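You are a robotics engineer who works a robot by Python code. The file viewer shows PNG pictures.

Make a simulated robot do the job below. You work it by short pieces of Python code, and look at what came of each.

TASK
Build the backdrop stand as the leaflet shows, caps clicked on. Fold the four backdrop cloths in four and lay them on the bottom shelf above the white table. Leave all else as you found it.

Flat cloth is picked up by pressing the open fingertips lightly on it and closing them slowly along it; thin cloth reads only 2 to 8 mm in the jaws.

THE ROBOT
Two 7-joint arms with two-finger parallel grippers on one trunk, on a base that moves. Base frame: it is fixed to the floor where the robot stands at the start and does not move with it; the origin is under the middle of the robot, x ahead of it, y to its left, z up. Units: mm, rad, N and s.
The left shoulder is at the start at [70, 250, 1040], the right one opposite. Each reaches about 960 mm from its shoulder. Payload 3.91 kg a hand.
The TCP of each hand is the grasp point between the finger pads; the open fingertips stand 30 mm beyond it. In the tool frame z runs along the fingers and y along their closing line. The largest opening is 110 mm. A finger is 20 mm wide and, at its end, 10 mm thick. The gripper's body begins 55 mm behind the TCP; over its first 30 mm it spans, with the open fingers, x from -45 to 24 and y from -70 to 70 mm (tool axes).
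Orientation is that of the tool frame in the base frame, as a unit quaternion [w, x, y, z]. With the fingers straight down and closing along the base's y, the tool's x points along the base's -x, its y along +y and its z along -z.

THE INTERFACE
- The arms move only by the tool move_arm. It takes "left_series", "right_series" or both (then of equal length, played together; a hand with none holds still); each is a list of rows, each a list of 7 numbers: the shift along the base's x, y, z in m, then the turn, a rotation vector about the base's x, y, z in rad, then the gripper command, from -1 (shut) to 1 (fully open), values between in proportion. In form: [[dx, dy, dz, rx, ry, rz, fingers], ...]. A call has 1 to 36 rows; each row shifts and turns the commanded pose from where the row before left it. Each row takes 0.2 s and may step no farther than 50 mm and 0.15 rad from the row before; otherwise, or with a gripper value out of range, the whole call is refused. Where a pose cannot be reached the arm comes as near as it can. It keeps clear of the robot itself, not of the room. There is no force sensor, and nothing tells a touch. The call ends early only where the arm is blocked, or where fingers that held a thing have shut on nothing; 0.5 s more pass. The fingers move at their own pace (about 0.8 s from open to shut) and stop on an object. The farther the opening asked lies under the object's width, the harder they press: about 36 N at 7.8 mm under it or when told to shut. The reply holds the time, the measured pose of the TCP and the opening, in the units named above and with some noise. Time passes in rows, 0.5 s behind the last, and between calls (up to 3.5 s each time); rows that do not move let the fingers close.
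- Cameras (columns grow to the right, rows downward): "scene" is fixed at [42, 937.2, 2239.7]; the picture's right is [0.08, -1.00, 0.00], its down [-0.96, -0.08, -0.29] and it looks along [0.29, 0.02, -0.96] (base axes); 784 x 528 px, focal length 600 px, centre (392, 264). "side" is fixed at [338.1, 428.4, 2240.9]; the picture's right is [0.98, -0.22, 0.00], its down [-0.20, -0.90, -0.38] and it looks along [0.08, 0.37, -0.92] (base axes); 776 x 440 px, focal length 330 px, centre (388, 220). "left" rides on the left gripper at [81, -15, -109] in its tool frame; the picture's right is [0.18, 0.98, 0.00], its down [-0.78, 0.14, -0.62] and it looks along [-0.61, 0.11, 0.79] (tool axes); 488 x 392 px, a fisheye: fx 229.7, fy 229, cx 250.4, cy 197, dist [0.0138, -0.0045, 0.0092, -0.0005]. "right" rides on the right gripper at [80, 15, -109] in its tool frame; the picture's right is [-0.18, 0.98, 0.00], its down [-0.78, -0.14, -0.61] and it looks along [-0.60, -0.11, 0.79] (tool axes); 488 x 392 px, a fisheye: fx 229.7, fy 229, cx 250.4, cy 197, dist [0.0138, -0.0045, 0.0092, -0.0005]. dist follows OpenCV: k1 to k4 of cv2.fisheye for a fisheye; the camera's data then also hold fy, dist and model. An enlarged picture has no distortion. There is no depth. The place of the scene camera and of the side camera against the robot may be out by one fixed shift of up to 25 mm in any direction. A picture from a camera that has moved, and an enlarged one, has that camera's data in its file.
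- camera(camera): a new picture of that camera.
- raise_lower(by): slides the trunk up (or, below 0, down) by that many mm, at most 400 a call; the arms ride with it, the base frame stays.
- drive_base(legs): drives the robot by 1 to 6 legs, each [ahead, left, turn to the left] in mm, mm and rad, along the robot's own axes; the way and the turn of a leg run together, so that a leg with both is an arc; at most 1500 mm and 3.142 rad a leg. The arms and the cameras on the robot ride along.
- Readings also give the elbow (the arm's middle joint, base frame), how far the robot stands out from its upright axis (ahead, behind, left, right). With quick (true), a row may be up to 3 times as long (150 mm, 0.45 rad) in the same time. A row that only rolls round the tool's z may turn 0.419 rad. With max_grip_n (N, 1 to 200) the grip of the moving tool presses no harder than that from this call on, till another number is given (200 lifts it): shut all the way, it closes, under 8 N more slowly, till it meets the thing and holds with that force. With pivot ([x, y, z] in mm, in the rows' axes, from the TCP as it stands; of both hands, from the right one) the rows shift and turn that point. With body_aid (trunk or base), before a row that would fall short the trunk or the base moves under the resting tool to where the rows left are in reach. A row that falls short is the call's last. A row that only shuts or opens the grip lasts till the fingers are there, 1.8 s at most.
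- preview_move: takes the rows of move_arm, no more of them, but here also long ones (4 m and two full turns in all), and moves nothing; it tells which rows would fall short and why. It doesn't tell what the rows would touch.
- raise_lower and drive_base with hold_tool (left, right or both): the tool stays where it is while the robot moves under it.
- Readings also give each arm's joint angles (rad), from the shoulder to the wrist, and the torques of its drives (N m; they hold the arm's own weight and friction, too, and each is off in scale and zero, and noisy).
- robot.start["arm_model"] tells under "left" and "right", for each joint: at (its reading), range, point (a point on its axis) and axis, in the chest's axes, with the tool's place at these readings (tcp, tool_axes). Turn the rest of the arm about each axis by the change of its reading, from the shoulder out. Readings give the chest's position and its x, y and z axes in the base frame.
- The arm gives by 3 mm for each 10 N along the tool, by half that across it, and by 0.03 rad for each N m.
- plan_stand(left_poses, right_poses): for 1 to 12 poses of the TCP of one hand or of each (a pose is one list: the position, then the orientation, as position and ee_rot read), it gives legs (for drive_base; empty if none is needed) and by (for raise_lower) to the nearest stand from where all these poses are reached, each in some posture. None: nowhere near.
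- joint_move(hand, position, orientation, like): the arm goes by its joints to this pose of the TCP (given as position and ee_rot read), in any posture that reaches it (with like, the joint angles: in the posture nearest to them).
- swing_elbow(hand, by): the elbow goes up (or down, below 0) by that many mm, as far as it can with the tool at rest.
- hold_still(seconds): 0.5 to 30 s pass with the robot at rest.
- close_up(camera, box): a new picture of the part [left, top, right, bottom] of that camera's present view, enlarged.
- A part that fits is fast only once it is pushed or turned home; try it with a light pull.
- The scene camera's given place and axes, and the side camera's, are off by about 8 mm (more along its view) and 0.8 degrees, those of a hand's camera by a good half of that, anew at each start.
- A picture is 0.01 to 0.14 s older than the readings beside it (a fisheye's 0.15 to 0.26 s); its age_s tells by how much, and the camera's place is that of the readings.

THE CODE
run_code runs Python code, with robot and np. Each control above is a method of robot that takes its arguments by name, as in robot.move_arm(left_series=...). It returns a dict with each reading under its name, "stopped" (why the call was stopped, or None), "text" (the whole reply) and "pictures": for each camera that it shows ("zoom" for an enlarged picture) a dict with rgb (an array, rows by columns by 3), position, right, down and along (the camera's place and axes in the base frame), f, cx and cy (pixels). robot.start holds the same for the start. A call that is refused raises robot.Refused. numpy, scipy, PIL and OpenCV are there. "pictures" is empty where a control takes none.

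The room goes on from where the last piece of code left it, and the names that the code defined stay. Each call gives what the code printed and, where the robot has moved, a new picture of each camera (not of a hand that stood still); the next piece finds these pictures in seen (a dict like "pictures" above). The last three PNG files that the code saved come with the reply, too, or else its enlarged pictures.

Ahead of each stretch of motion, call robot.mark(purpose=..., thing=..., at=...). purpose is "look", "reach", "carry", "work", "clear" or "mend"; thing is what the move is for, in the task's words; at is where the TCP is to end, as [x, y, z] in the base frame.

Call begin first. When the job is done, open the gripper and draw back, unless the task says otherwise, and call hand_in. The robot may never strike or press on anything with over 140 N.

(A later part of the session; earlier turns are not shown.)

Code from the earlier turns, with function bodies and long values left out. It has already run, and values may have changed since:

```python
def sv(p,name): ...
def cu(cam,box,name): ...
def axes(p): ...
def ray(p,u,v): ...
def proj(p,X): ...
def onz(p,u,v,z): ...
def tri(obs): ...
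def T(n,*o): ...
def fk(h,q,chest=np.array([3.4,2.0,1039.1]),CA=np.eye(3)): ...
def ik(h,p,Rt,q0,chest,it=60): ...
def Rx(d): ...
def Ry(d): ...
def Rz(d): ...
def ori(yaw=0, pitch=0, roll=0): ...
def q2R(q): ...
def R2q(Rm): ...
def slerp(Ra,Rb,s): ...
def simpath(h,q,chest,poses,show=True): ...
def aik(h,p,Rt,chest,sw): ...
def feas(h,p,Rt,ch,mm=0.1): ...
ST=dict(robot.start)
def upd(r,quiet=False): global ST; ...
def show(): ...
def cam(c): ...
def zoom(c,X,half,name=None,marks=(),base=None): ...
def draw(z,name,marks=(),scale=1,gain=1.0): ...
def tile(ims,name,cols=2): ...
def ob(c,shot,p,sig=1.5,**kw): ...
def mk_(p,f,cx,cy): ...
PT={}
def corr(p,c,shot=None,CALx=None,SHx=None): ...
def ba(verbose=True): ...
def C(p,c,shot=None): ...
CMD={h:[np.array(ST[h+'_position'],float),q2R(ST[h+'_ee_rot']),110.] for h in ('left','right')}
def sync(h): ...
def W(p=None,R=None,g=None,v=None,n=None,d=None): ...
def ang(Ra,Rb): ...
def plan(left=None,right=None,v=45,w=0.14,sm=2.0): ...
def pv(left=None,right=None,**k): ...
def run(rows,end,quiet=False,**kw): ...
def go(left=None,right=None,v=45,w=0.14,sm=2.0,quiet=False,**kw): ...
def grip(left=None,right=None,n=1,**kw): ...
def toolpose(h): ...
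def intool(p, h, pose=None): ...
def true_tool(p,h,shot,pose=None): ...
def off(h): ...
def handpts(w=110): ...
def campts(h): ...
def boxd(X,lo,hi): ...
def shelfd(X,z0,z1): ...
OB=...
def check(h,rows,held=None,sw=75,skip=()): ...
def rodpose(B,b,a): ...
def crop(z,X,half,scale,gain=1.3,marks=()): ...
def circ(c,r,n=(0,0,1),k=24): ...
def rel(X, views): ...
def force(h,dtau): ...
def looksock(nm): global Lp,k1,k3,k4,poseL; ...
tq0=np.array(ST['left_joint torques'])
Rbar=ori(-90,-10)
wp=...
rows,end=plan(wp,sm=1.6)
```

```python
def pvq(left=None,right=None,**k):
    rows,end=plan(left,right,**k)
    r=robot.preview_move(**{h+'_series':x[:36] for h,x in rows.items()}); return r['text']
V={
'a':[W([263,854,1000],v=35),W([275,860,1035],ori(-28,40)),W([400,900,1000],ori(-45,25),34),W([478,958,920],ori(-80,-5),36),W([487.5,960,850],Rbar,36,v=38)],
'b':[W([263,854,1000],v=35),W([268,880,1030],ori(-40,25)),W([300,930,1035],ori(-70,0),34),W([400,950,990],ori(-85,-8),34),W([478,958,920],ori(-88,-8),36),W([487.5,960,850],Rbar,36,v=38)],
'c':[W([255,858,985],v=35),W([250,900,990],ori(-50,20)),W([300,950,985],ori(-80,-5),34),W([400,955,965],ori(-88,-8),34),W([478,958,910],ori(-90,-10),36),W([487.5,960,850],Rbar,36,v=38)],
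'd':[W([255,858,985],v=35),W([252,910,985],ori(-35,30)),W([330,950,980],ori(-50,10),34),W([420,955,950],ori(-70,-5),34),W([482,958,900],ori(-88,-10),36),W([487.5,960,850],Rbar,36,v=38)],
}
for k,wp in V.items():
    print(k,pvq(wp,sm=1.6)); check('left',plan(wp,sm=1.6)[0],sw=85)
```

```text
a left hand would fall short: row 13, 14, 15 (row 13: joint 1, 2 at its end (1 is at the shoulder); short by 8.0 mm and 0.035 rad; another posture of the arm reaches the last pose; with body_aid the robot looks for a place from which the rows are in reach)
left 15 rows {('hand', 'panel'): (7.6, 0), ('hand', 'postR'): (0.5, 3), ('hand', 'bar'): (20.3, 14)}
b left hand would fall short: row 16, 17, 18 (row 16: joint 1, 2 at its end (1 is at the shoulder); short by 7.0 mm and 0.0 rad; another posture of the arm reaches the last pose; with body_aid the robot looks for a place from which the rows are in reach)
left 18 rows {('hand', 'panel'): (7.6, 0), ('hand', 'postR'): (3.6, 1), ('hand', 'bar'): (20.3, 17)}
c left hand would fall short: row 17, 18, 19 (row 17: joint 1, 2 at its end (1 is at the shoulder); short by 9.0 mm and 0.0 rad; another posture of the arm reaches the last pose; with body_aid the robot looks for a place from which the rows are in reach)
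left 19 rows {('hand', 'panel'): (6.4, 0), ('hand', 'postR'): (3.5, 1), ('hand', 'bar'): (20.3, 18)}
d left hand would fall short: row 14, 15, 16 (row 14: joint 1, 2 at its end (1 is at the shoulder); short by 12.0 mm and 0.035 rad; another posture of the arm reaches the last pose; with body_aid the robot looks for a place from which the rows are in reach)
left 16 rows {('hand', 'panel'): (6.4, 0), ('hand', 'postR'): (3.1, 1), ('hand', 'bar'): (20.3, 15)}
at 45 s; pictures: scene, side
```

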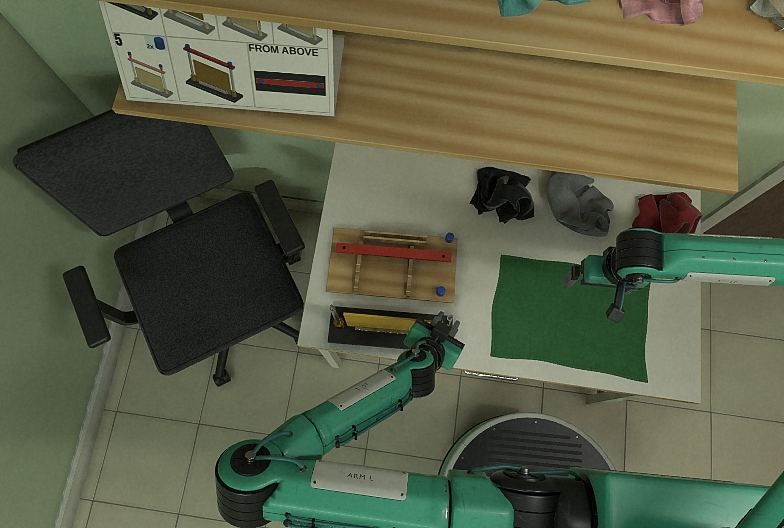

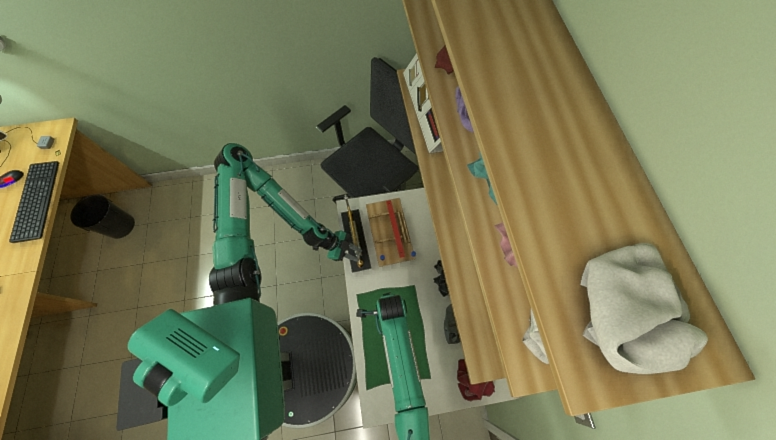

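```python
robot.mark(purpose='clear',thing='second post',at=[262,856,1032])
r=go([W([262,855,1000],v=35),W([262,856,1032],v=35)],sm=1.0)
robot.mark(purpose='reach',thing='crossbar',at=[487.5,967,812])
r=upd(robot.swing_elbow(hand='left',by=-200))
wp=[W([300,890,1040],ori(-38,34)),W([385,930,1015],ori(-68,10),34),W([478,958,920],ori(-88,-8),36),W([487.5,960,850],Rbar,36,v=38)]
print(pvq(wp,sm=1.6)); rows,end=plan(wp,sm=1.6)
for s_ in (50,65,80): check('left',rows,sw=s_)
z1=zoom('side',[296,960,930],40,'a.png'); z2=zoom('scene',[296,960,950],56,'b.png')
```

```text
left [ 262.5  855.7 1033. ] err [ 0.5 -0.3  1. ] rot(mrad) [ 1.9 -0.2 -1.1] w 28.5 q [0.26, 1.91, -0.91, 2.5, 0.25, -0.33, 1.25] elb [ -73.9 1117.1 1393. ] t 46.5
left [ 261.8  856.5 1032.6] w 28.5 q [2.09, 1.99, -2.38, 2.5, 1.02, -0.76, 0.23] elb [-178.1 1106.  1188. ]
right [ 371.2  555.3 1078.6] w 110.0 q [1.72, 0.16, -1.75, 1.73, -1.44, 1.39, -1.6] elb [ 337.   187.9 1331.1]
t 50.0 base [-123.8, 482.6, -0.003] chest [-123.1, 486.9, 1273.6]
every row is in reach
left 14 rows {('hand', 'postR'): (14.5, 1), ('hand', 'bar'): (20.3, 13)}
left 14 rows {('hand', 'postR'): (14.5, 1), ('hand', 'bar'): (20.3, 13)}
left 14 rows {('hand', 'postR'): (14.5, 1), ('hand', 'bar'): (20.3, 13)}
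at 50 s; pictures: scene, left, side, a.png, b.png
```

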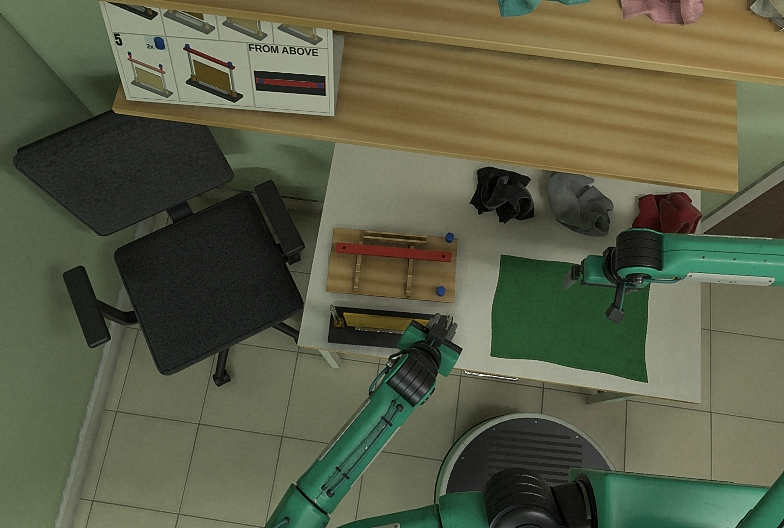

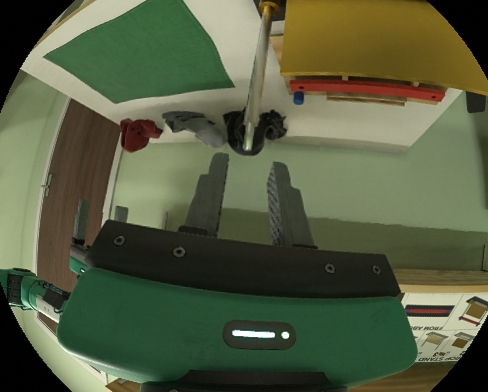

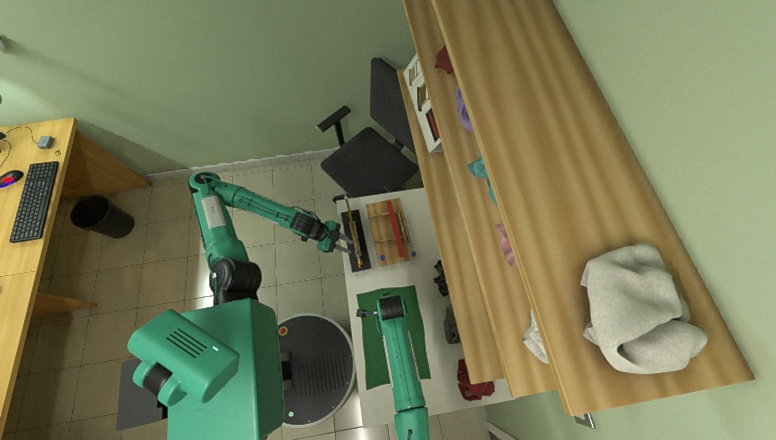

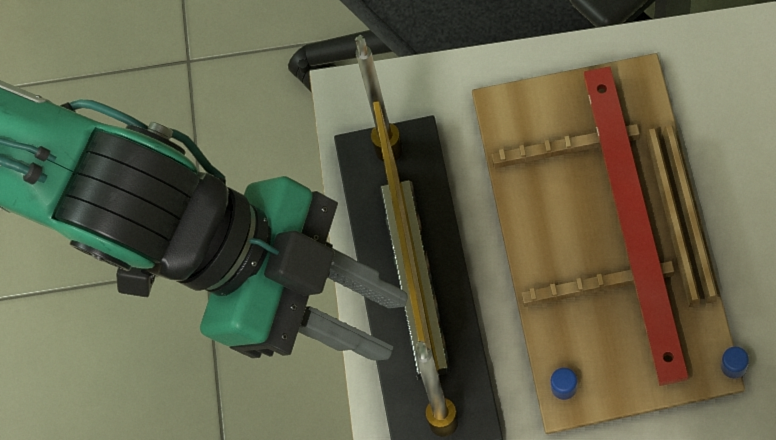

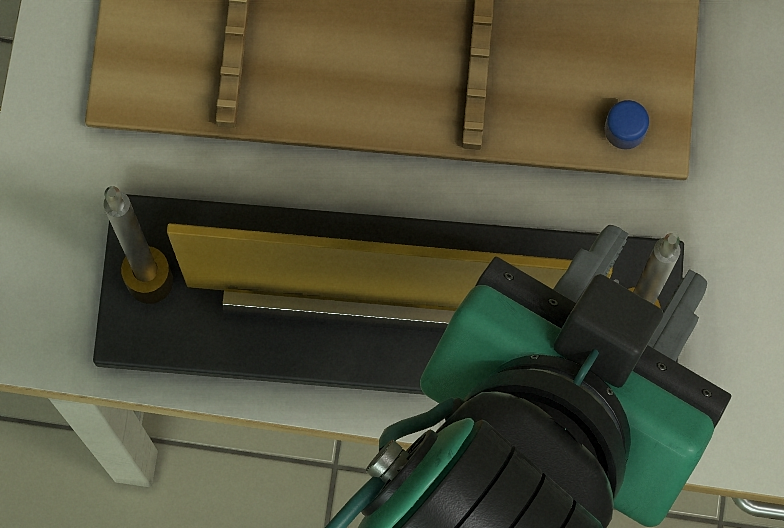

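```python
sL=zoom('scene',[296,1085,995],44); sR=zoom('scene',[296,836,995],44); dL=zoom('side',[296,1085,995],36.6); dR=zoom('side',[296,836,995],36.6)
XL=np.array([296,1086,993.]); XR=np.array([296,836,993.])
tile([crop(C(sL,'scene'),XL,40,6,1.7),crop(C(sR,'scene'),XR,40,6,1.7),crop(C(dL,'side'),XL,24,10,1.7),crop(C(dR,'side'),XR,24,10,1.7)],'a.png')
def swivel(h):
    p,Rm=toolpose(h); return min((np.linalg.norm(aik(h,p,Rm,ST['chest position'],s)[0][1]-ST[h+'_elbow']),s) for s in range(0,200,2))
print(swivel('left'))
simpath('left',ST['left_joint angles'],np.array(ST['chest position']),[(str(i),w_['p'],w_['R']) for i,w_ in enumerate(wp)]+[('g',(487.5,967,812),Rbar)])
```

```text
(np.float64(5.910652591261251), 86)
0 [2.07, 1.78, -2.26, 2.28, 1.45, -0.9, -0.15] err 0.000 elbow [-108.8 1129.7 1231.9] wrist [ 216.3  955.4 1197.5]
1 [2.02, 1.31, -2.3, 1.87, 1.72, -1.12, -0.71] err 0.000 elbow [  56.5 1117.1 1315.5] wrist [ 372.6  960.6 1202.1]
2 [1.77, 0.93, -2.35, 1.49, 1.64, -1.04, -1.01] err 0.000 elbow [ 192.3 1046.7 1312.7] wrist [ 478.9  931.5 1108.2]
3 [1.62, 0.84, -2.36, 1.36, 1.61, -0.93, -1.03] err 0.000 elbow [ 221.7 1023.2 1276.6] wrist [ 487.5  927.  1037.1]
g [1.54, 0.81, -2.35, 1.28, 1.62, -0.88, -1.05] err 0.000 elbow [ 229.8 1014.4 1252.9] wrist [487.5 934.  999.1]
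at 50 s; pictures: a.png
```

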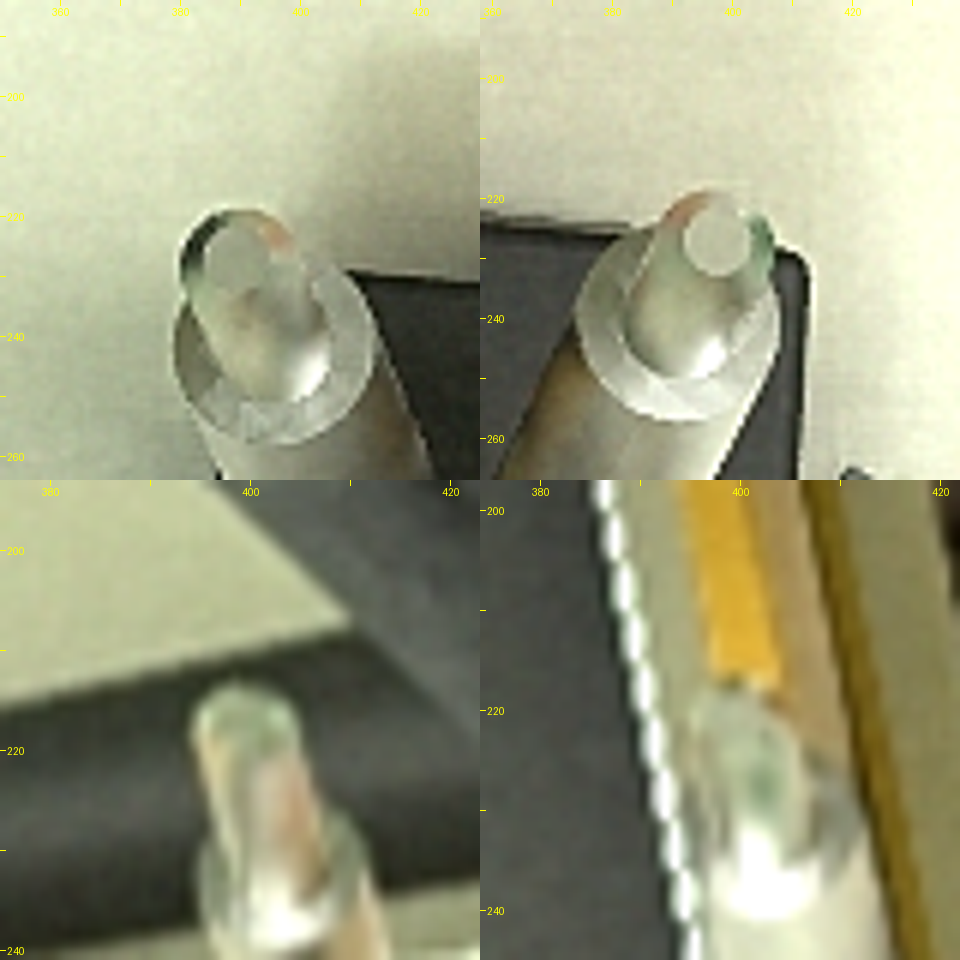

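```python
ob('scene',None,sL,pinL=(389.7,226.7)); ob('scene',None,sR,pinR=(397.3,226.5)); ob('side',None,dL,pinL=(399.5,216.1)); ob('side',None,dR,pinR=(399.8,220.7))
ba(False)
for n in ('pinL','pinR','sockL','sockR','holeL','holeR','capN','capF','gFL'): print(n,PT[n])
print(np.linalg.norm(PT['pinL']-PT['pinR']),np.linalg.norm(PT['holeL']-PT['holeR']))
r=run(rows,end)
Lp=cam('left'); poseL=toolpose('left')
k1=zoom('left',[487,975,797],52,base=Lp); k2=zoom('left',PT['holeL'],45,base=Lp)
mk=[PT[n] for n in ('holeL','barNL','barFL')]+[[487.4-11.5,970,796],[487.4+11.5,970,796]]
tile([draw(C(k,'left'),None,mk,gain=1.2) for k in (k1,k2)],'a.png')
```

```text
pinL [ 295.5 1086.5  992.8]
pinR [296.7 836.8 991.1]
sockL [ 295.8 1086.8  809.5]
sockR [296.5 836.8 809.6]
holeL [ 487.9 1096.4  794.6]
holeR [488.  846.3 794.4]
capN [400.1 846.6 792.2]
capF [542.2 833.6 792.2]
gFL [514.6 698.4 764.6]
249.75209876190328 250.0271679467789
left [487.1 960.6 850.3] err [-0.4  0.6  0.3] rot(mrad) [ 4.  -2.8 -0.2] w 34.5 q [1.51, 0.92, -2.12, 1.39, 1.46, -1.05, -1.01] elb [ 198. 1043. 1248.] t 53.2
at 53 s; pictures: scene, left, side, a.png
```

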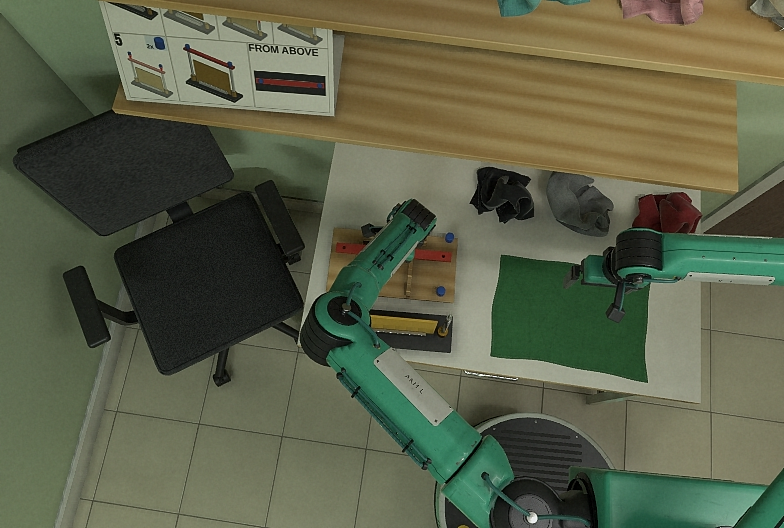

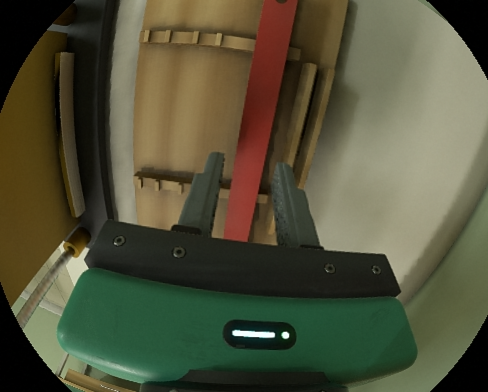

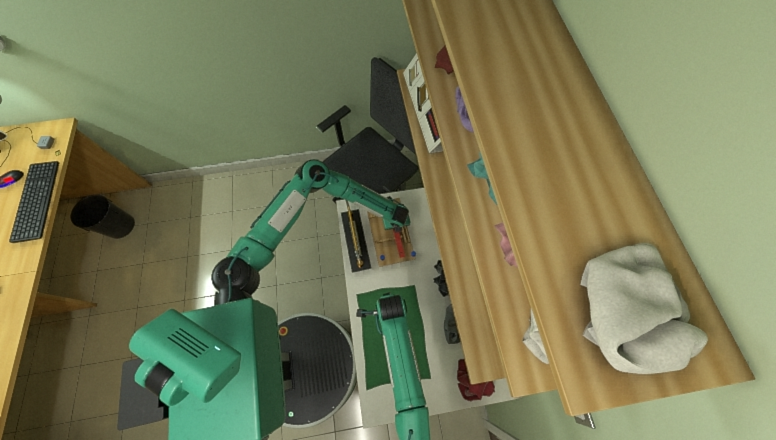

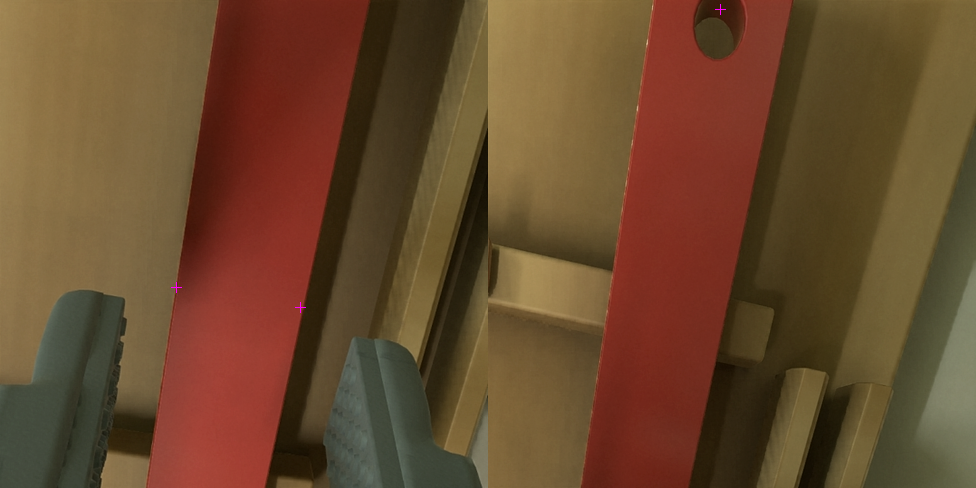

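```python
ob('left','L9',k2,holeL=(232,19))
r=go([W([487.9,967,809],Rbar,33,v=20)],sm=1.2)
r=grip(left=0)
poseB=toolpose('left')
z1=zoom('scene',[488,970,795],56,'a.png')
```

```text
left [487.9 967.  809.1] err [0.  0.  0.1] rot(mrad) [ 1.2  0.  -0. ] w 34.5 q [1.44, 0.88, -2.13, 1.3, 1.48, -0.98, -1.04] elb [ 208.8 1031.1 1228.2] t 54.4
left [488.1 967.8 809.7] err [0.2 0.8 0.7] rot(mrad) [-0.3  1.4  0.1] w 23.4 q [1.44, 0.88, -2.13, 1.3, 1.48, -0.98, -1.04] elb [ 208.1 1032.  1227.9] t 54.9
at 55 s; pictures: scene, left, side, a.png
```

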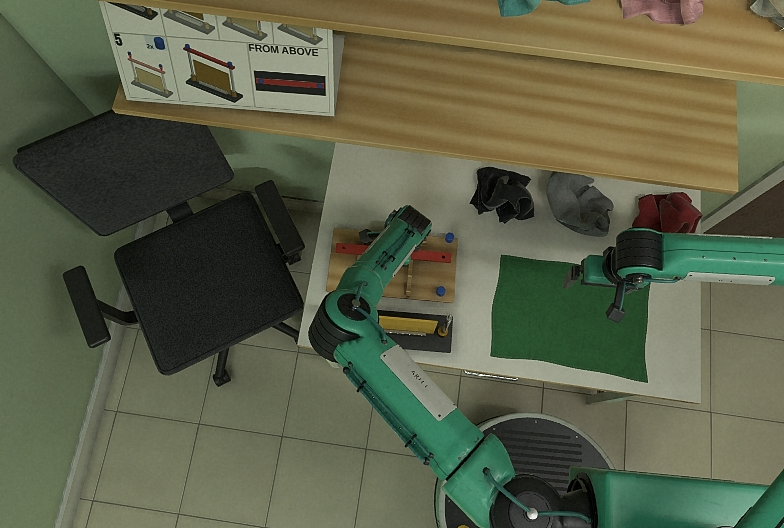

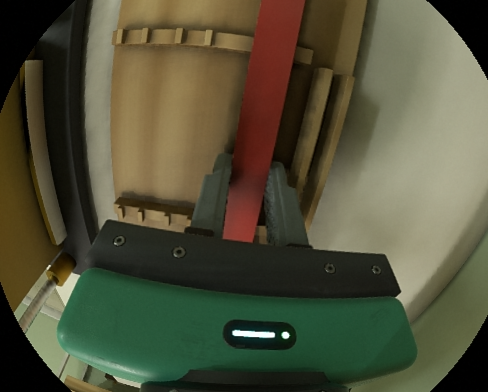

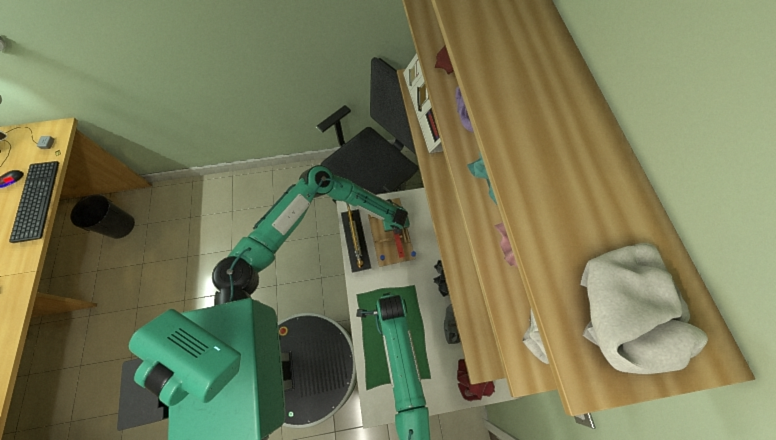

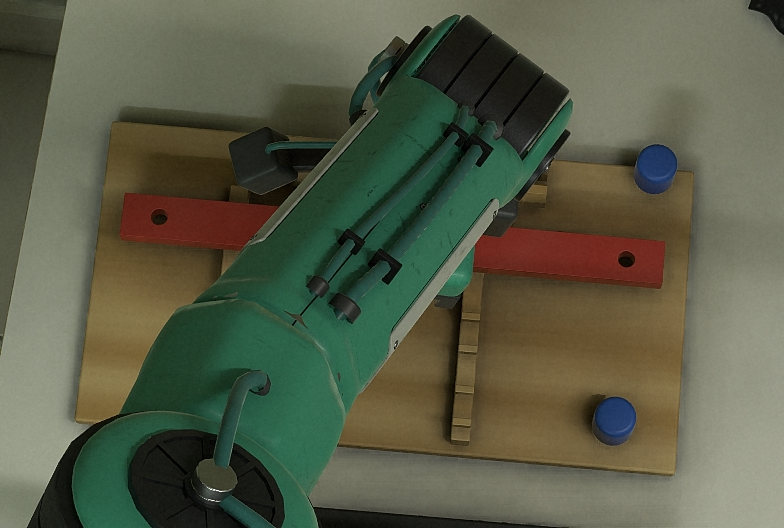

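```python
del OB['bar']
barpts=np.array([poseB[1].T@(np.array([488+dx,y,z])-poseB[0]) for dx in(-12,12) for y in np.linspace(826,1116,30) for z in (784,795)])
Rb2=Rz(0.25)@CMD['left'][1]
tgt=CMD['left'][0]+[-191.9,-9.7,214.5]
wp=[W(d=[0,0,30],v=22),W([440,963,960]),W([375,959,1036],Rb2),W(tgt+[0,0,10],v=35),W(tgt,v=12)]
rows,end=plan(wp,sm=1.4); check('left',rows,barpts,sw=95); print(pvq(wp,sm=1.4))
robot.mark(purpose='carry',thing='crossbar',at=[296,957,994])
r=run(rows,end)
def lookbar():
    global sL,sR,dL,dR
    sL=zoom('scene',[296,1085,995],44); sR=zoom('scene',[296,836,995],44); dL=zoom('side',[296,1085,995],36.6); dR=zoom('side',[296,836,995],36.6)
    tile([crop(C(sL,'scene'),PT['pinL'],60,4,1.7,[PT['pinL']]),crop(C(sR,'scene'),PT['pinR'],60,4,1.7,[PT['pinR']]),crop(C(dL,'side'),PT['pinL'],40,6,1.7,[PT['pinL']]),crop(C(dR,'side'),PT['pinR'],40,6,1.7,[PT['pinR']])],'a.png')
lookbar()
```

```text
left 11 rows {('hand', 'tray'): (6.3, 0), ('hand', 'table'): (14.3, 0), ('held', 'tray'): (11.4, 0), ('held', 'table'): (19.4, 0), ('held', 'postL'): (5.4, 10), ('held', 'postR'): (5.5, 10)}
every row is in reach
left [ 296.3  957.4 1024. ] err [0.3 0.1 0.5] rot(mrad) [ 2.4  1.5 -5.6] w 23.4 q [1.91, 1.49, -2.1, 2.16, 1.34, -1.5, -0.88] elb [  -6.2 1132.1 1280.1] t 57.5
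at 57 s; pictures: scene, left, side, a.png
```

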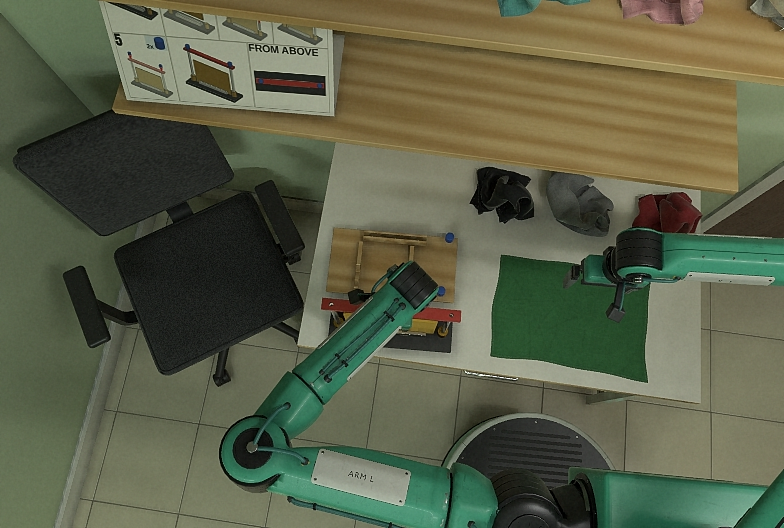

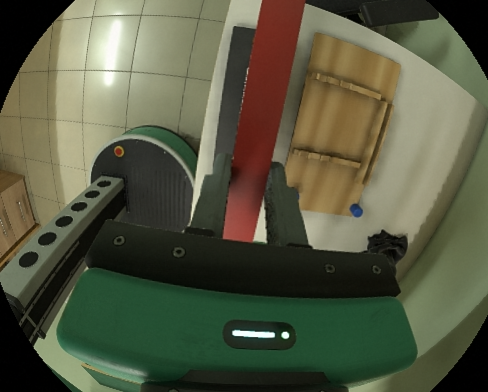

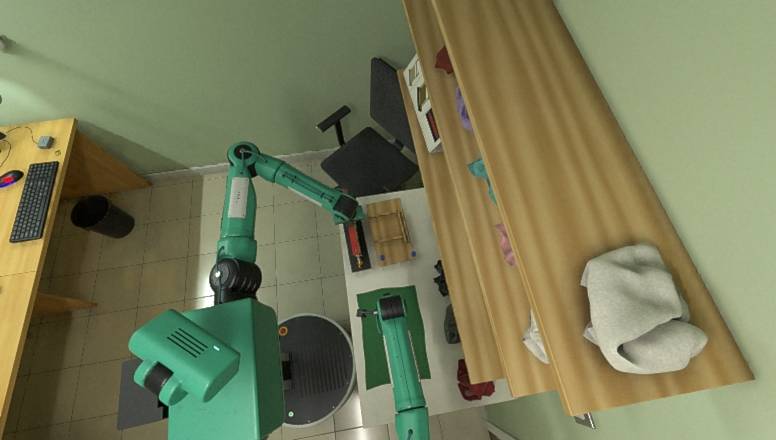

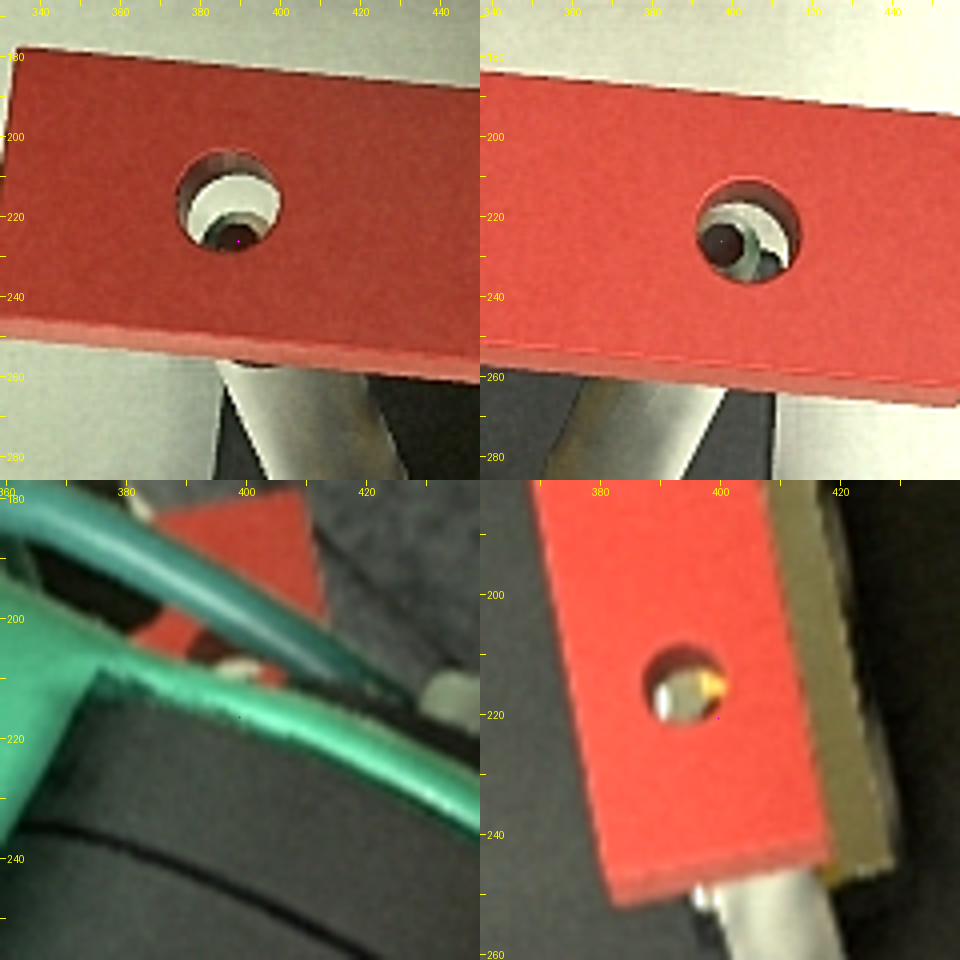

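```python
dRr,res=rel(PT['pinR'],[(C(sR,'scene'),(397.3,226.5),(404,223.5)),(C(dR,'side'),(399.8,220.7),(394,215))]); print(dRr,res)
dLl,res=rel(PT['pinL'],[(C(sL,'scene'),(389.7,226.7),(386.8,216)),(C(dL,'side'),(399.5,216.1),(397,208.5))]); print(dLl,res)
for h_ in (14,17,20):
    print(h_,onz(C(sL,'scene'),386.8,216,PT['pinL'][2]+h_)-onz(C(sL,'scene'),389.7,226.7,PT['pinL'][2]),onz(C(sR,'scene'),404,223.5,PT['pinL'][2]+h_)-onz(C(sR,'scene'),397.3,226.5,PT['pinR'][2]))
```

```text
[-2.3 -0.8 16.8] [0.1, 0.1]
[ 0.3 -0.5 13.4] [0.7, 0.7]
14 [ 0.7 -0.2 14. ] [-2.  -0.9 15.7]
17 [ 0.1 -0.6 17. ] [-2.7 -0.7 18.7]
20 [-0.5 -0.9 20. ] [-3.3 -0.4 21.7]
at 57 s; pictures: none, as the robot has not moved
```

```python
tq0=np.array(ST['left_joint torques'])
Rb3=Rz(np.degrees(0.0105))@CMD['left'][1]
r=go([W(R=Rb3,d=[0.9,0.6,-2],n=1.5),W(d=[0,0,-12],v=6),W(d=[0,0,-17.5],v=9)],sm=0.6)
print(force('left',np.array(ST['left_joint torques'])-tq0))
lookbar()
```

```text
left [296.8 957.8 993.1] err [-0.1 -0.1  1.1] rot(mrad) [1.  1.5 0.9] w 23.4 q [1.84, 1.47, -2.13, 2.13, 1.3, -1.43, -0.85] elb [   3.1 1130.8 1278.9] t 59.3
[ 1.1 -1.   2.6]
at 59 s; pictures: scene, left, side, a.png
```

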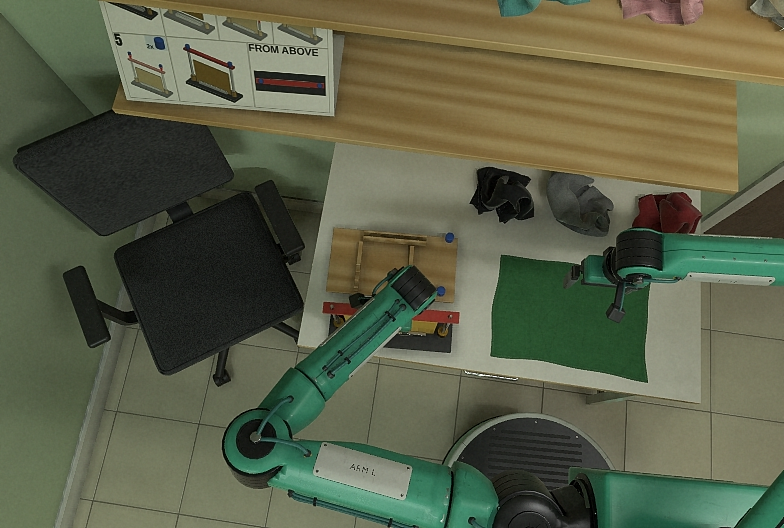

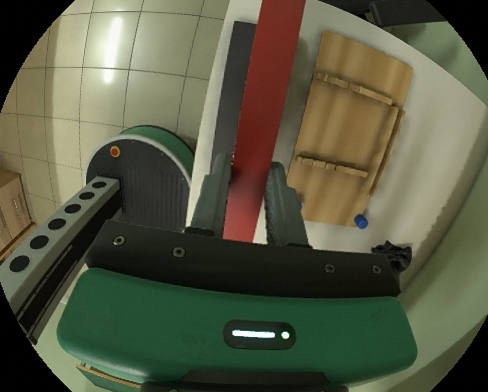

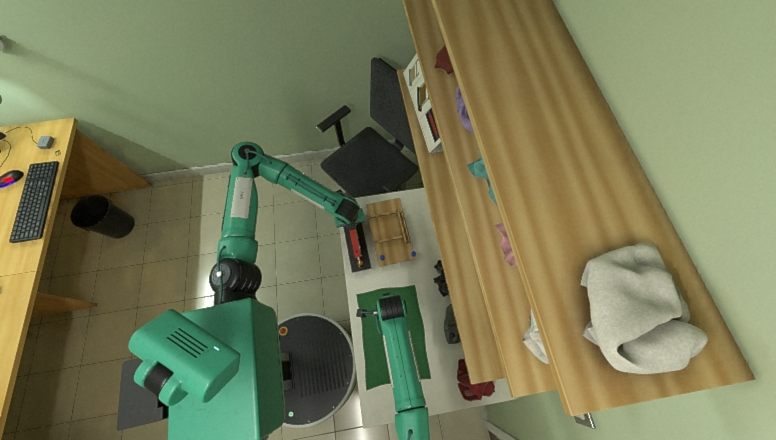

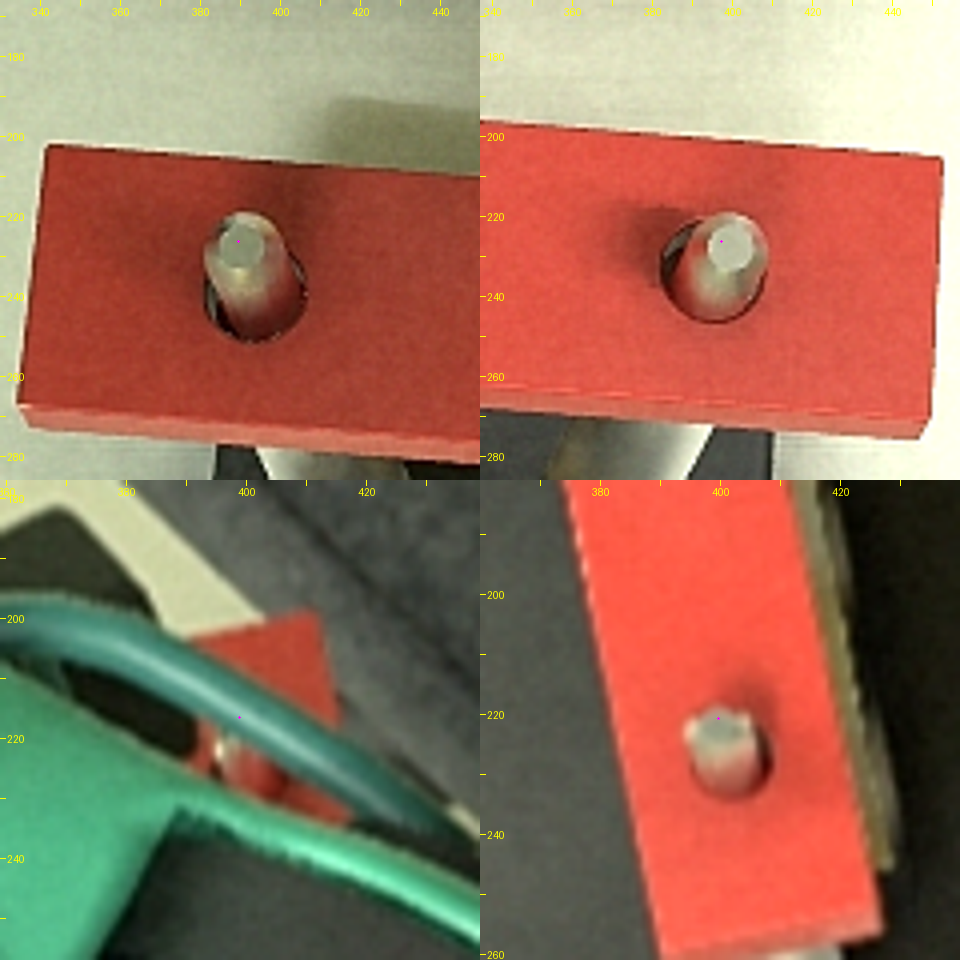

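```python
OB['bar']=([284,816,966],[309,1107,980]); OB['ridge']=([385,916,772],[512,930,798]); OB['ridge2']=([385,1045,772],[512,1060,798]); OB['holder']=([516,888,772],[546,1052,795])
OB['tray']=([378,810,764],[550,1130,773]); OB['table']=([190,160,700],[850,1185,765])
robot.mark(purpose='clear',thing='crossbar',at=[297,957,1030])
r=grip(left=42,quiet=True)
Rcap=ori(-90,25)
capP=lambda c:np.array([c[0],c[1]+9.3,c[2]+15])
robot.mark(purpose='reach',thing='first cap',at=capP(PT['capN']).round().tolist())
hov=capP(PT['capN'])-32*Rcap[:,2]
wp=[W([299,957,1032],v=30),W([375,930,1030],ori(-90,3)),W([412,885,930],ori(-90,20)),W(hov,Rcap,40,v=36)]
rows,end=plan(wp,sm=1.4)
for s_ in (80,100): check('left',rows,sw=s_)
print(pvq(wp,sm=1.4))
```

```text
left 10 rows {('hand', 'bar'): (4.6, 1), ('hand', 'postR'): (29.8, 9), ('hand', 'panel'): (30.1, 9), ('arm', 'bar'): (1.7, 9), ('hand', 'tray'): (33.1, 9), ('hand', 'base'): (37.1, 9)}
left 10 rows {('hand', 'bar'): (4.6, 1), ('hand', 'postR'): (29.8, 9), ('hand', 'panel'): (30.1, 9), ('arm', 'bar'): (20.6, 9), ('hand', 'tray'): (33.1, 9), ('hand', 'base'): (37.1, 9)}
every row is in reach
at 60 s; pictures: scene, left, side
```

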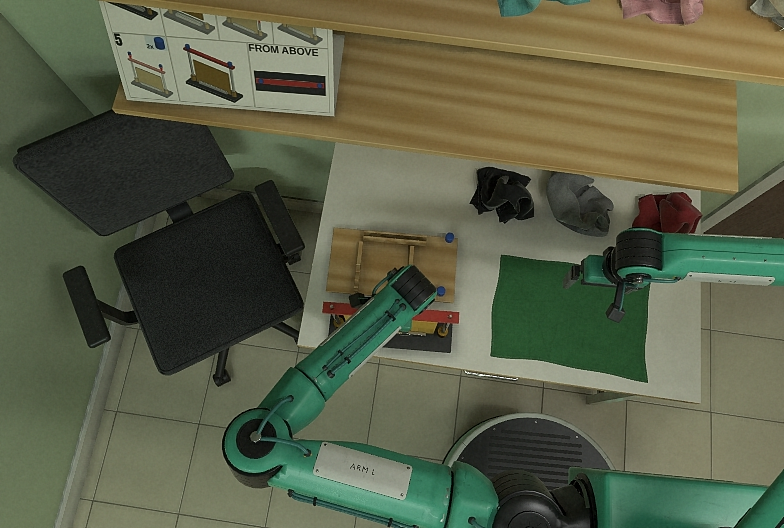

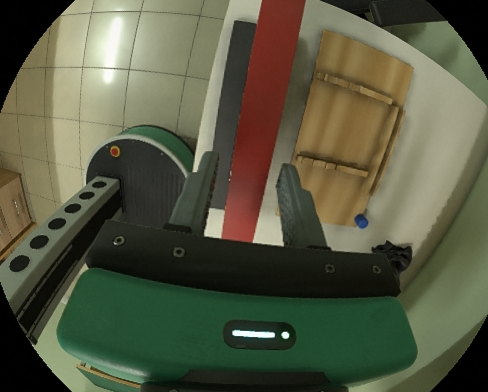

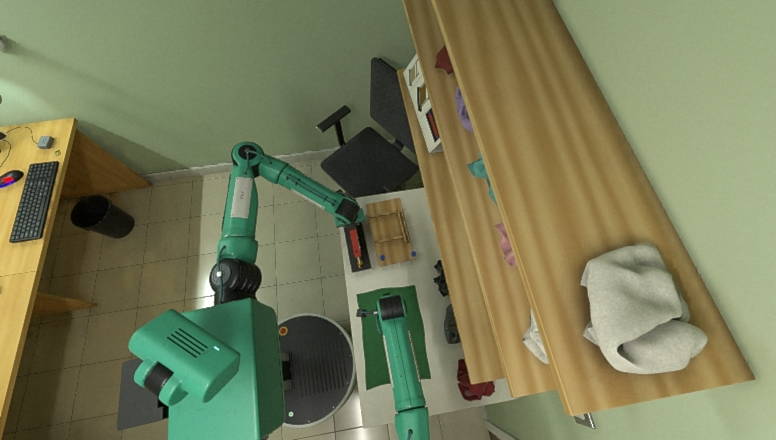

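```python
def capP(c,Rm):
    hz=Rm[:,2].copy(); hz[2]=0; hz/=np.linalg.norm(hz); return np.array(c)+[0,0,15]-9.3*hz
def armclear(h,wps,names=('bar','postL','postR','panel'),q=None,r=48):
    q=np.array(ST[h+'_joint angles'] if q is None else q); ch=np.array(ST['chest position']); t,Rc=CMD[h][0],CMD[h][1]
    for w_ in wps:
        p=t if w_['p'] is None else np.array(w_['p'],float)
        if w_['d'] is not None: p=p+w_['d']
        Rt=Rc if w_['R'] is None else w_['R']; m=1e9; ms=1e9
        for s in np.linspace(0,1,9)[1:]:
            q,e,pts=ik(h,t+(p-t)*s,slerp(Rc,Rt,s),q,ch); X=np.linspace(pts[3],pts[5],25)
            m=min([m]+[boxd(X,*OB[n])-r for n in names]); ms=min(ms,shelfd(X,1140,1156)-r,shelfd(X,1480,1496)-r)
        t,Rc=p,Rt; print('  ',p,'clear %.0f shelf %.0f err %.3f'%(m,ms,e),np.round(q,2).tolist(),pts[3])
    return q
for yw,pt in ((-130,25),(-150,25),(-170,25)):
    Rc1=ori(yw,pt); g=capP(PT['capN'],Rc1); hov=g-32*Rc1[:,2]
    wp=[W([299,957,1032],v=30),W([385,930,1030],ori(-100,3)),W([430,885,930],ori(yw+8,20)),W(hov,Rc1,40,v=36)]
    print(yw); armclear('left',wp+[W(g)]); check('left',plan(wp+[W(g)],sm=1.4)[0],sw=95); print(pvq(wp+[W(g)],sm=1.4))
```

```text
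-130
   [ 299.  957. 1032.] clear 156 shelf 248 err 0.000 [1.9, 1.48, -2.08, 2.14, 1.36, -1.51, -0.88] [  -0.5 1131.6 1283.5]
   [ 385.  930. 1030.] clear 189 shelf 168 err 0.000 [1.85, 1.29, -2.05, 1.87, 1.64, -1.33, -1.2] [  70.4 1114.2 1301.8]
   [430. 885. 930.] clear 138 shelf 85 err 0.000 [1.58, 1.05, -2.03, 1.53, 1.97, -1.18, -1.81] [ 158.1 1073.8 1268.5]
   [414.8 864.  836.2] clear 70 shelf 88 err 0.000 [1.39, 0.94, -2.03, 1.4, 2.04, -1.11, -2.04] [ 188.9 1048.  1221.3]
   [406.1 853.7 807.2] clear 49 shelf 138 err 0.000 [1.34, 0.92, -2.04, 1.39, 2.04, -1.05, -2.04] [ 193.9 1041.2 1207.2]
left 12 rows {('hand', 'bar'): (4.8, 1), ('hand', 'tray'): (4.1, 11), ('hand', 'ridge'): (30.9, 11), ('hand', 'base'): (29.8, 11), ('hand', 'table'): (12.1, 11), ('arm', 'bar'): (19.3, 11)}
every row is in reach
-150
   [ 299.  957. 1032.] clear 156 shelf 248 err 0.000 [1.9, 1.48, -2.08, 2.14, 1.36, -1.51, -0.88] [  -0.5 1131.6 1283.5]
   [ 385.  930. 1030.] clear 189 shelf 168 err 0.000 [1.85, 1.29, -2.05, 1.87, 1.64, -1.33, -1.2] [  70.4 1114.2 1301.8]
   [430. 885. 930.] clear 146 shelf 68 err 0.000 [1.58, 1.0, -2.03, 1.49, 1.95, -1.28, -2.12] [ 176.4 1061.6 1268.9]
   [419.8 858.  836.2] clear 84 shelf 71 err 0.000 [1.4, 0.86, -2.04, 1.34, 1.99, -1.23, -2.3] [ 213.5 1026.8 1219.7]
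   [408.1 851.2 807.2] clear 62 shelf 122 err 0.000 [1.35, 0.84, -2.05, 1.34, 1.98, -1.17, -2.3] [ 215.1 1022.4 1205.7]
left 14 rows {('hand', 'bar'): (4.8, 1), ('hand', 'tray'): (4.1, 13), ('hand', 'ridge'): (27.8, 13), ('hand', 'table'): (12.1, 13), ('hand', 'base'): (35.7, 13), ('arm', 'bar'): (28.3, 13)}
every row is in reach
-170
   [ 299.  957. 1032.] clear 156 shelf 248 err 0.000 [1.9, 1.48, -2.08, 2.14, 1.36, -1.51, -0.88] [  -0.5 1131.6 1283.5]
   [ 385.  930. 1030.] clear 189 shelf 168 err 0.000 [1.85, 1.29, -2.05, 1.87, 1.64, -1.33, -1.2] [  70.4 1114.2 1301.8]
   [430. 885. 930.] clear 152 shelf 57 err 0.000 [1.59, 0.95, -2.05, 1.48, 1.89, -1.36, -2.4] [ 191.8 1050.1 1270.6]
   [422.6 850.5 836.2] clear 94 shelf 60 err 0.000 [1.41, 0.79, -2.06, 1.33, 1.9, -1.3, -2.54] [ 233.4 1007.3 1220.4]
   [409.2 848.2 807.2] clear 71 shelf 114 err 0.000 [1.37, 0.78, -2.07, 1.33, 1.89, -1.25, -2.54] [ 232.6 1005.  1206.4]
left 17 rows {('hand', 'bar'): (4.8, 1), ('hand', 'ridge'): (29.2, 16), ('hand', 'tray'): (4.1, 16), ('hand', 'table'): (12.1, 16), ('arm', 'bar'): (35.0, 16)}
every row is in reach
at 60 s; pictures: scene, side
```

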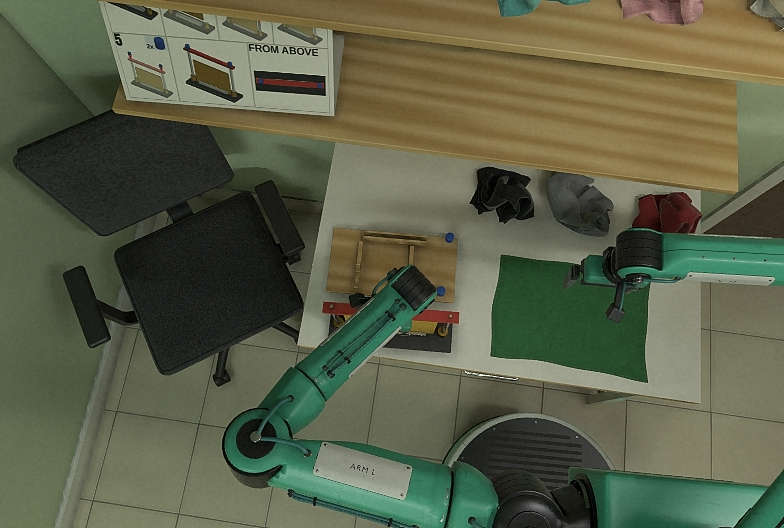

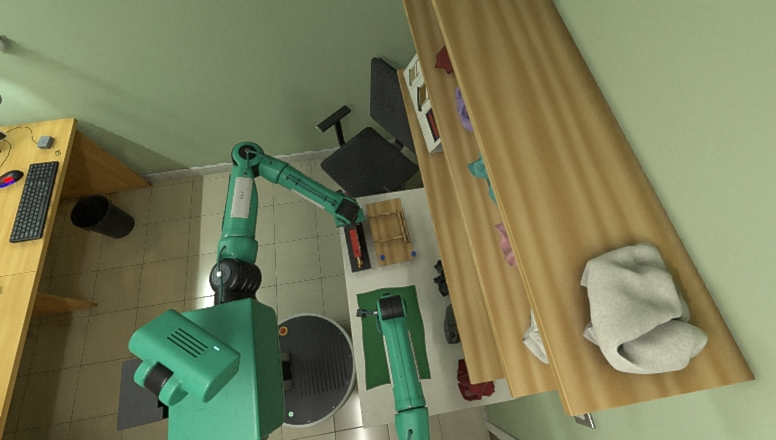

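```python
Rc1=ori(-135,25); g=capP(PT['capN'],Rc1); hov=g-34*Rc1[:,2]
wp=[W([299,957,1034],v=30),W([385,930,1030],ori(-102,3)),W([430,885,930],ori(-127,20)),W(hov,Rc1,40,v=36)]
r=go(wp,sm=1.4)
Lp=cam('left'); poseL=toolpose('left')
k1=zoom('left',PT['capN']-[0,0,10],42,base=Lp)
c=PT['capN']
tile([draw(C(k1,'left'),None,list(circ(c,10,k=8))+list(circ(c-[0,0,20],10,k=8)),scale=2,gain=1.2)],'a.png',1)
print(armclear('left',[W(g)]))
```

```text
left [416.2 863.4 838.5] err [-0.6  0.1  0.5] rot(mrad) [-2.8 -1.1 -2.5] w 39.4 q [1.38, 0.94, -1.99, 1.4, 2.0, -1.15, -2.09] elb [ 188.  1046.9 1219.8] t 62.8
   [406.7 853.1 807.2] clear 51 shelf 132 err 0.000 [1.31, 0.9, -2.0, 1.37, 2.0, -1.1, -2.1] [ 197.2 1037.5 1203.3]
[ 1.3  0.9 -2.   1.4  2.  -1.1 -2.1]
at 63 s; pictures: scene, left, side, a.png
```

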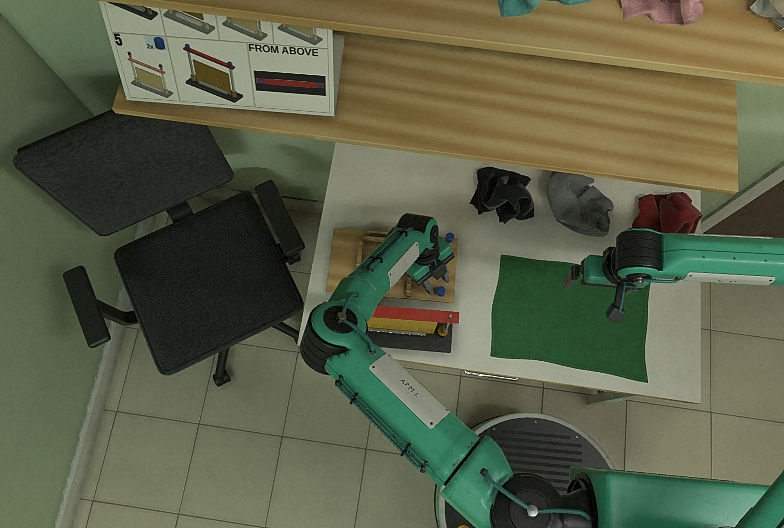

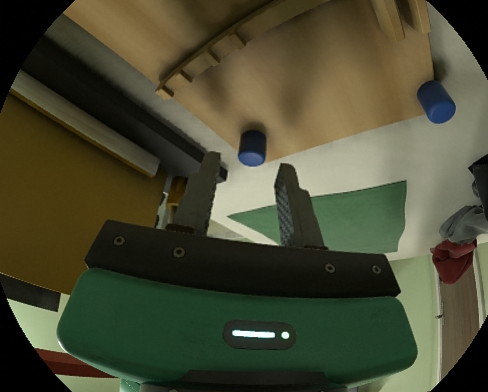

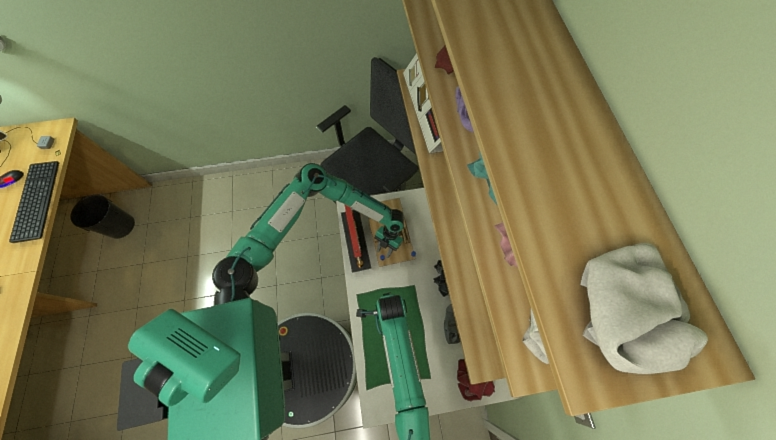

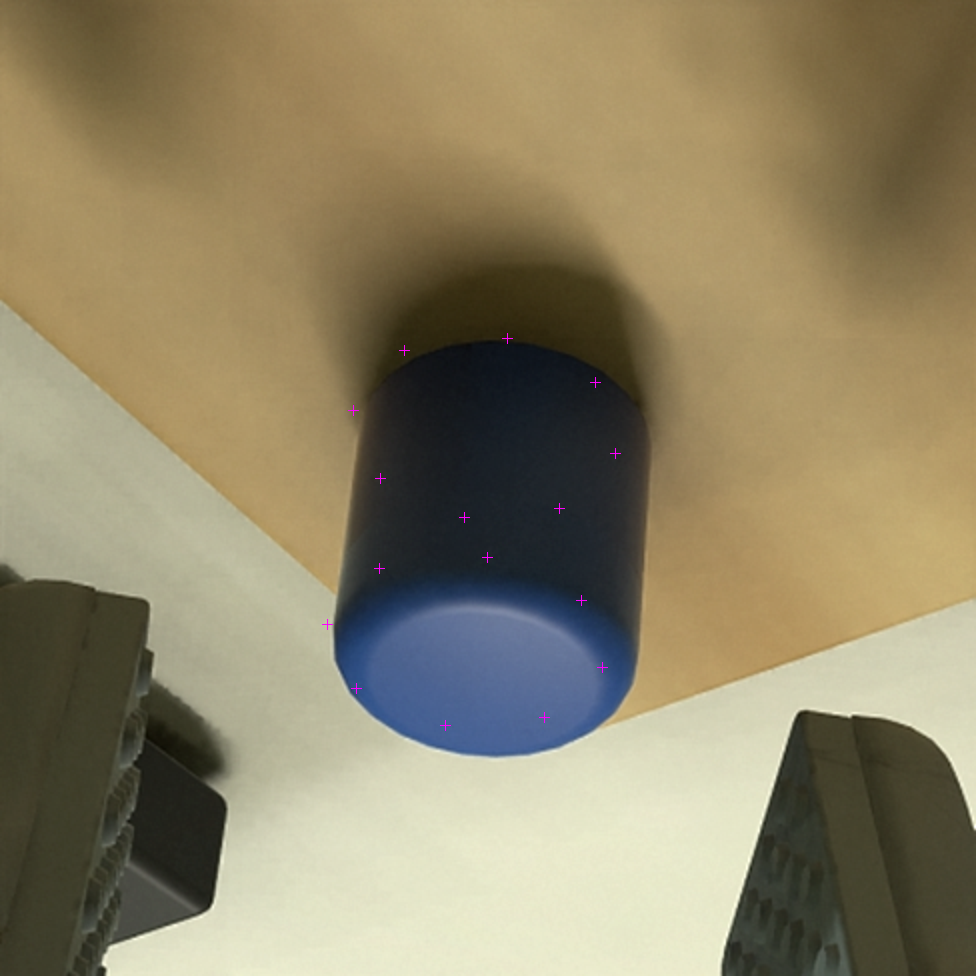

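```python
ob('left','L10',k1,capN=(241.5,339))
kk=C(k1,'left')
top=onz(kk,241.5,339,PT['capN'][2]); print('same z',top,PT['capN'])
o_,d_=ray(kk,241.5,339); near=o_+d_*((PT['capN']-o_)@d_); print('nearest',near)
# fit the height and radius from the outline
for hh in (20,21,22): print(hh,proj(kk,circ(near-[0,0,hh],10.8,k=72))[:,1].min(), np.ptp(proj(kk,circ(near-[0,0,2],10.8,k=72))[:,0]))
g=capP(near,Rc1)+0.5*Rc1[:,1]
r=go([W(g+off('left')*0.5,Rc1,33,v=16)],sm=1.2)
r=grip(left=0)
Lp=cam('left'); poseL=toolpose('left')
k1=zoom('left',near-[0,0,10],42,base=Lp); draw(k1,'a.png',scale=2,gain=1.3)
```

```text
same z [399.  842.9 792.2] [400.1 846.6 792.2]
nearest [400.4 844.7 793.9]
20 179.88351923483435 149.39182647731622
21 174.64877692791862 149.39182647731622
22 169.4409765197836 149.39182647731622
left [407.9 850.7 809.1] err [ 0.3 -0.1  0.4] rot(mrad) [-4.9  0.1 -0.4] w 33.4 q [1.34, 0.91, -2.01, 1.39, 2.0, -1.09, -2.09] elb [ 195.  1038.9 1207.1] t 64.0
left [408.  850.5 808.9] err [ 0.4 -0.3  0.2] rot(mrad) [-6.1  1.8 -2.4] w 21.0 q [1.34, 0.91, -2.01, 1.39, 2.01, -1.09, -2.09] elb [ 195. 1039. 1206.] t 64.6
at 65 s; pictures: scene, left, side, a.png
```

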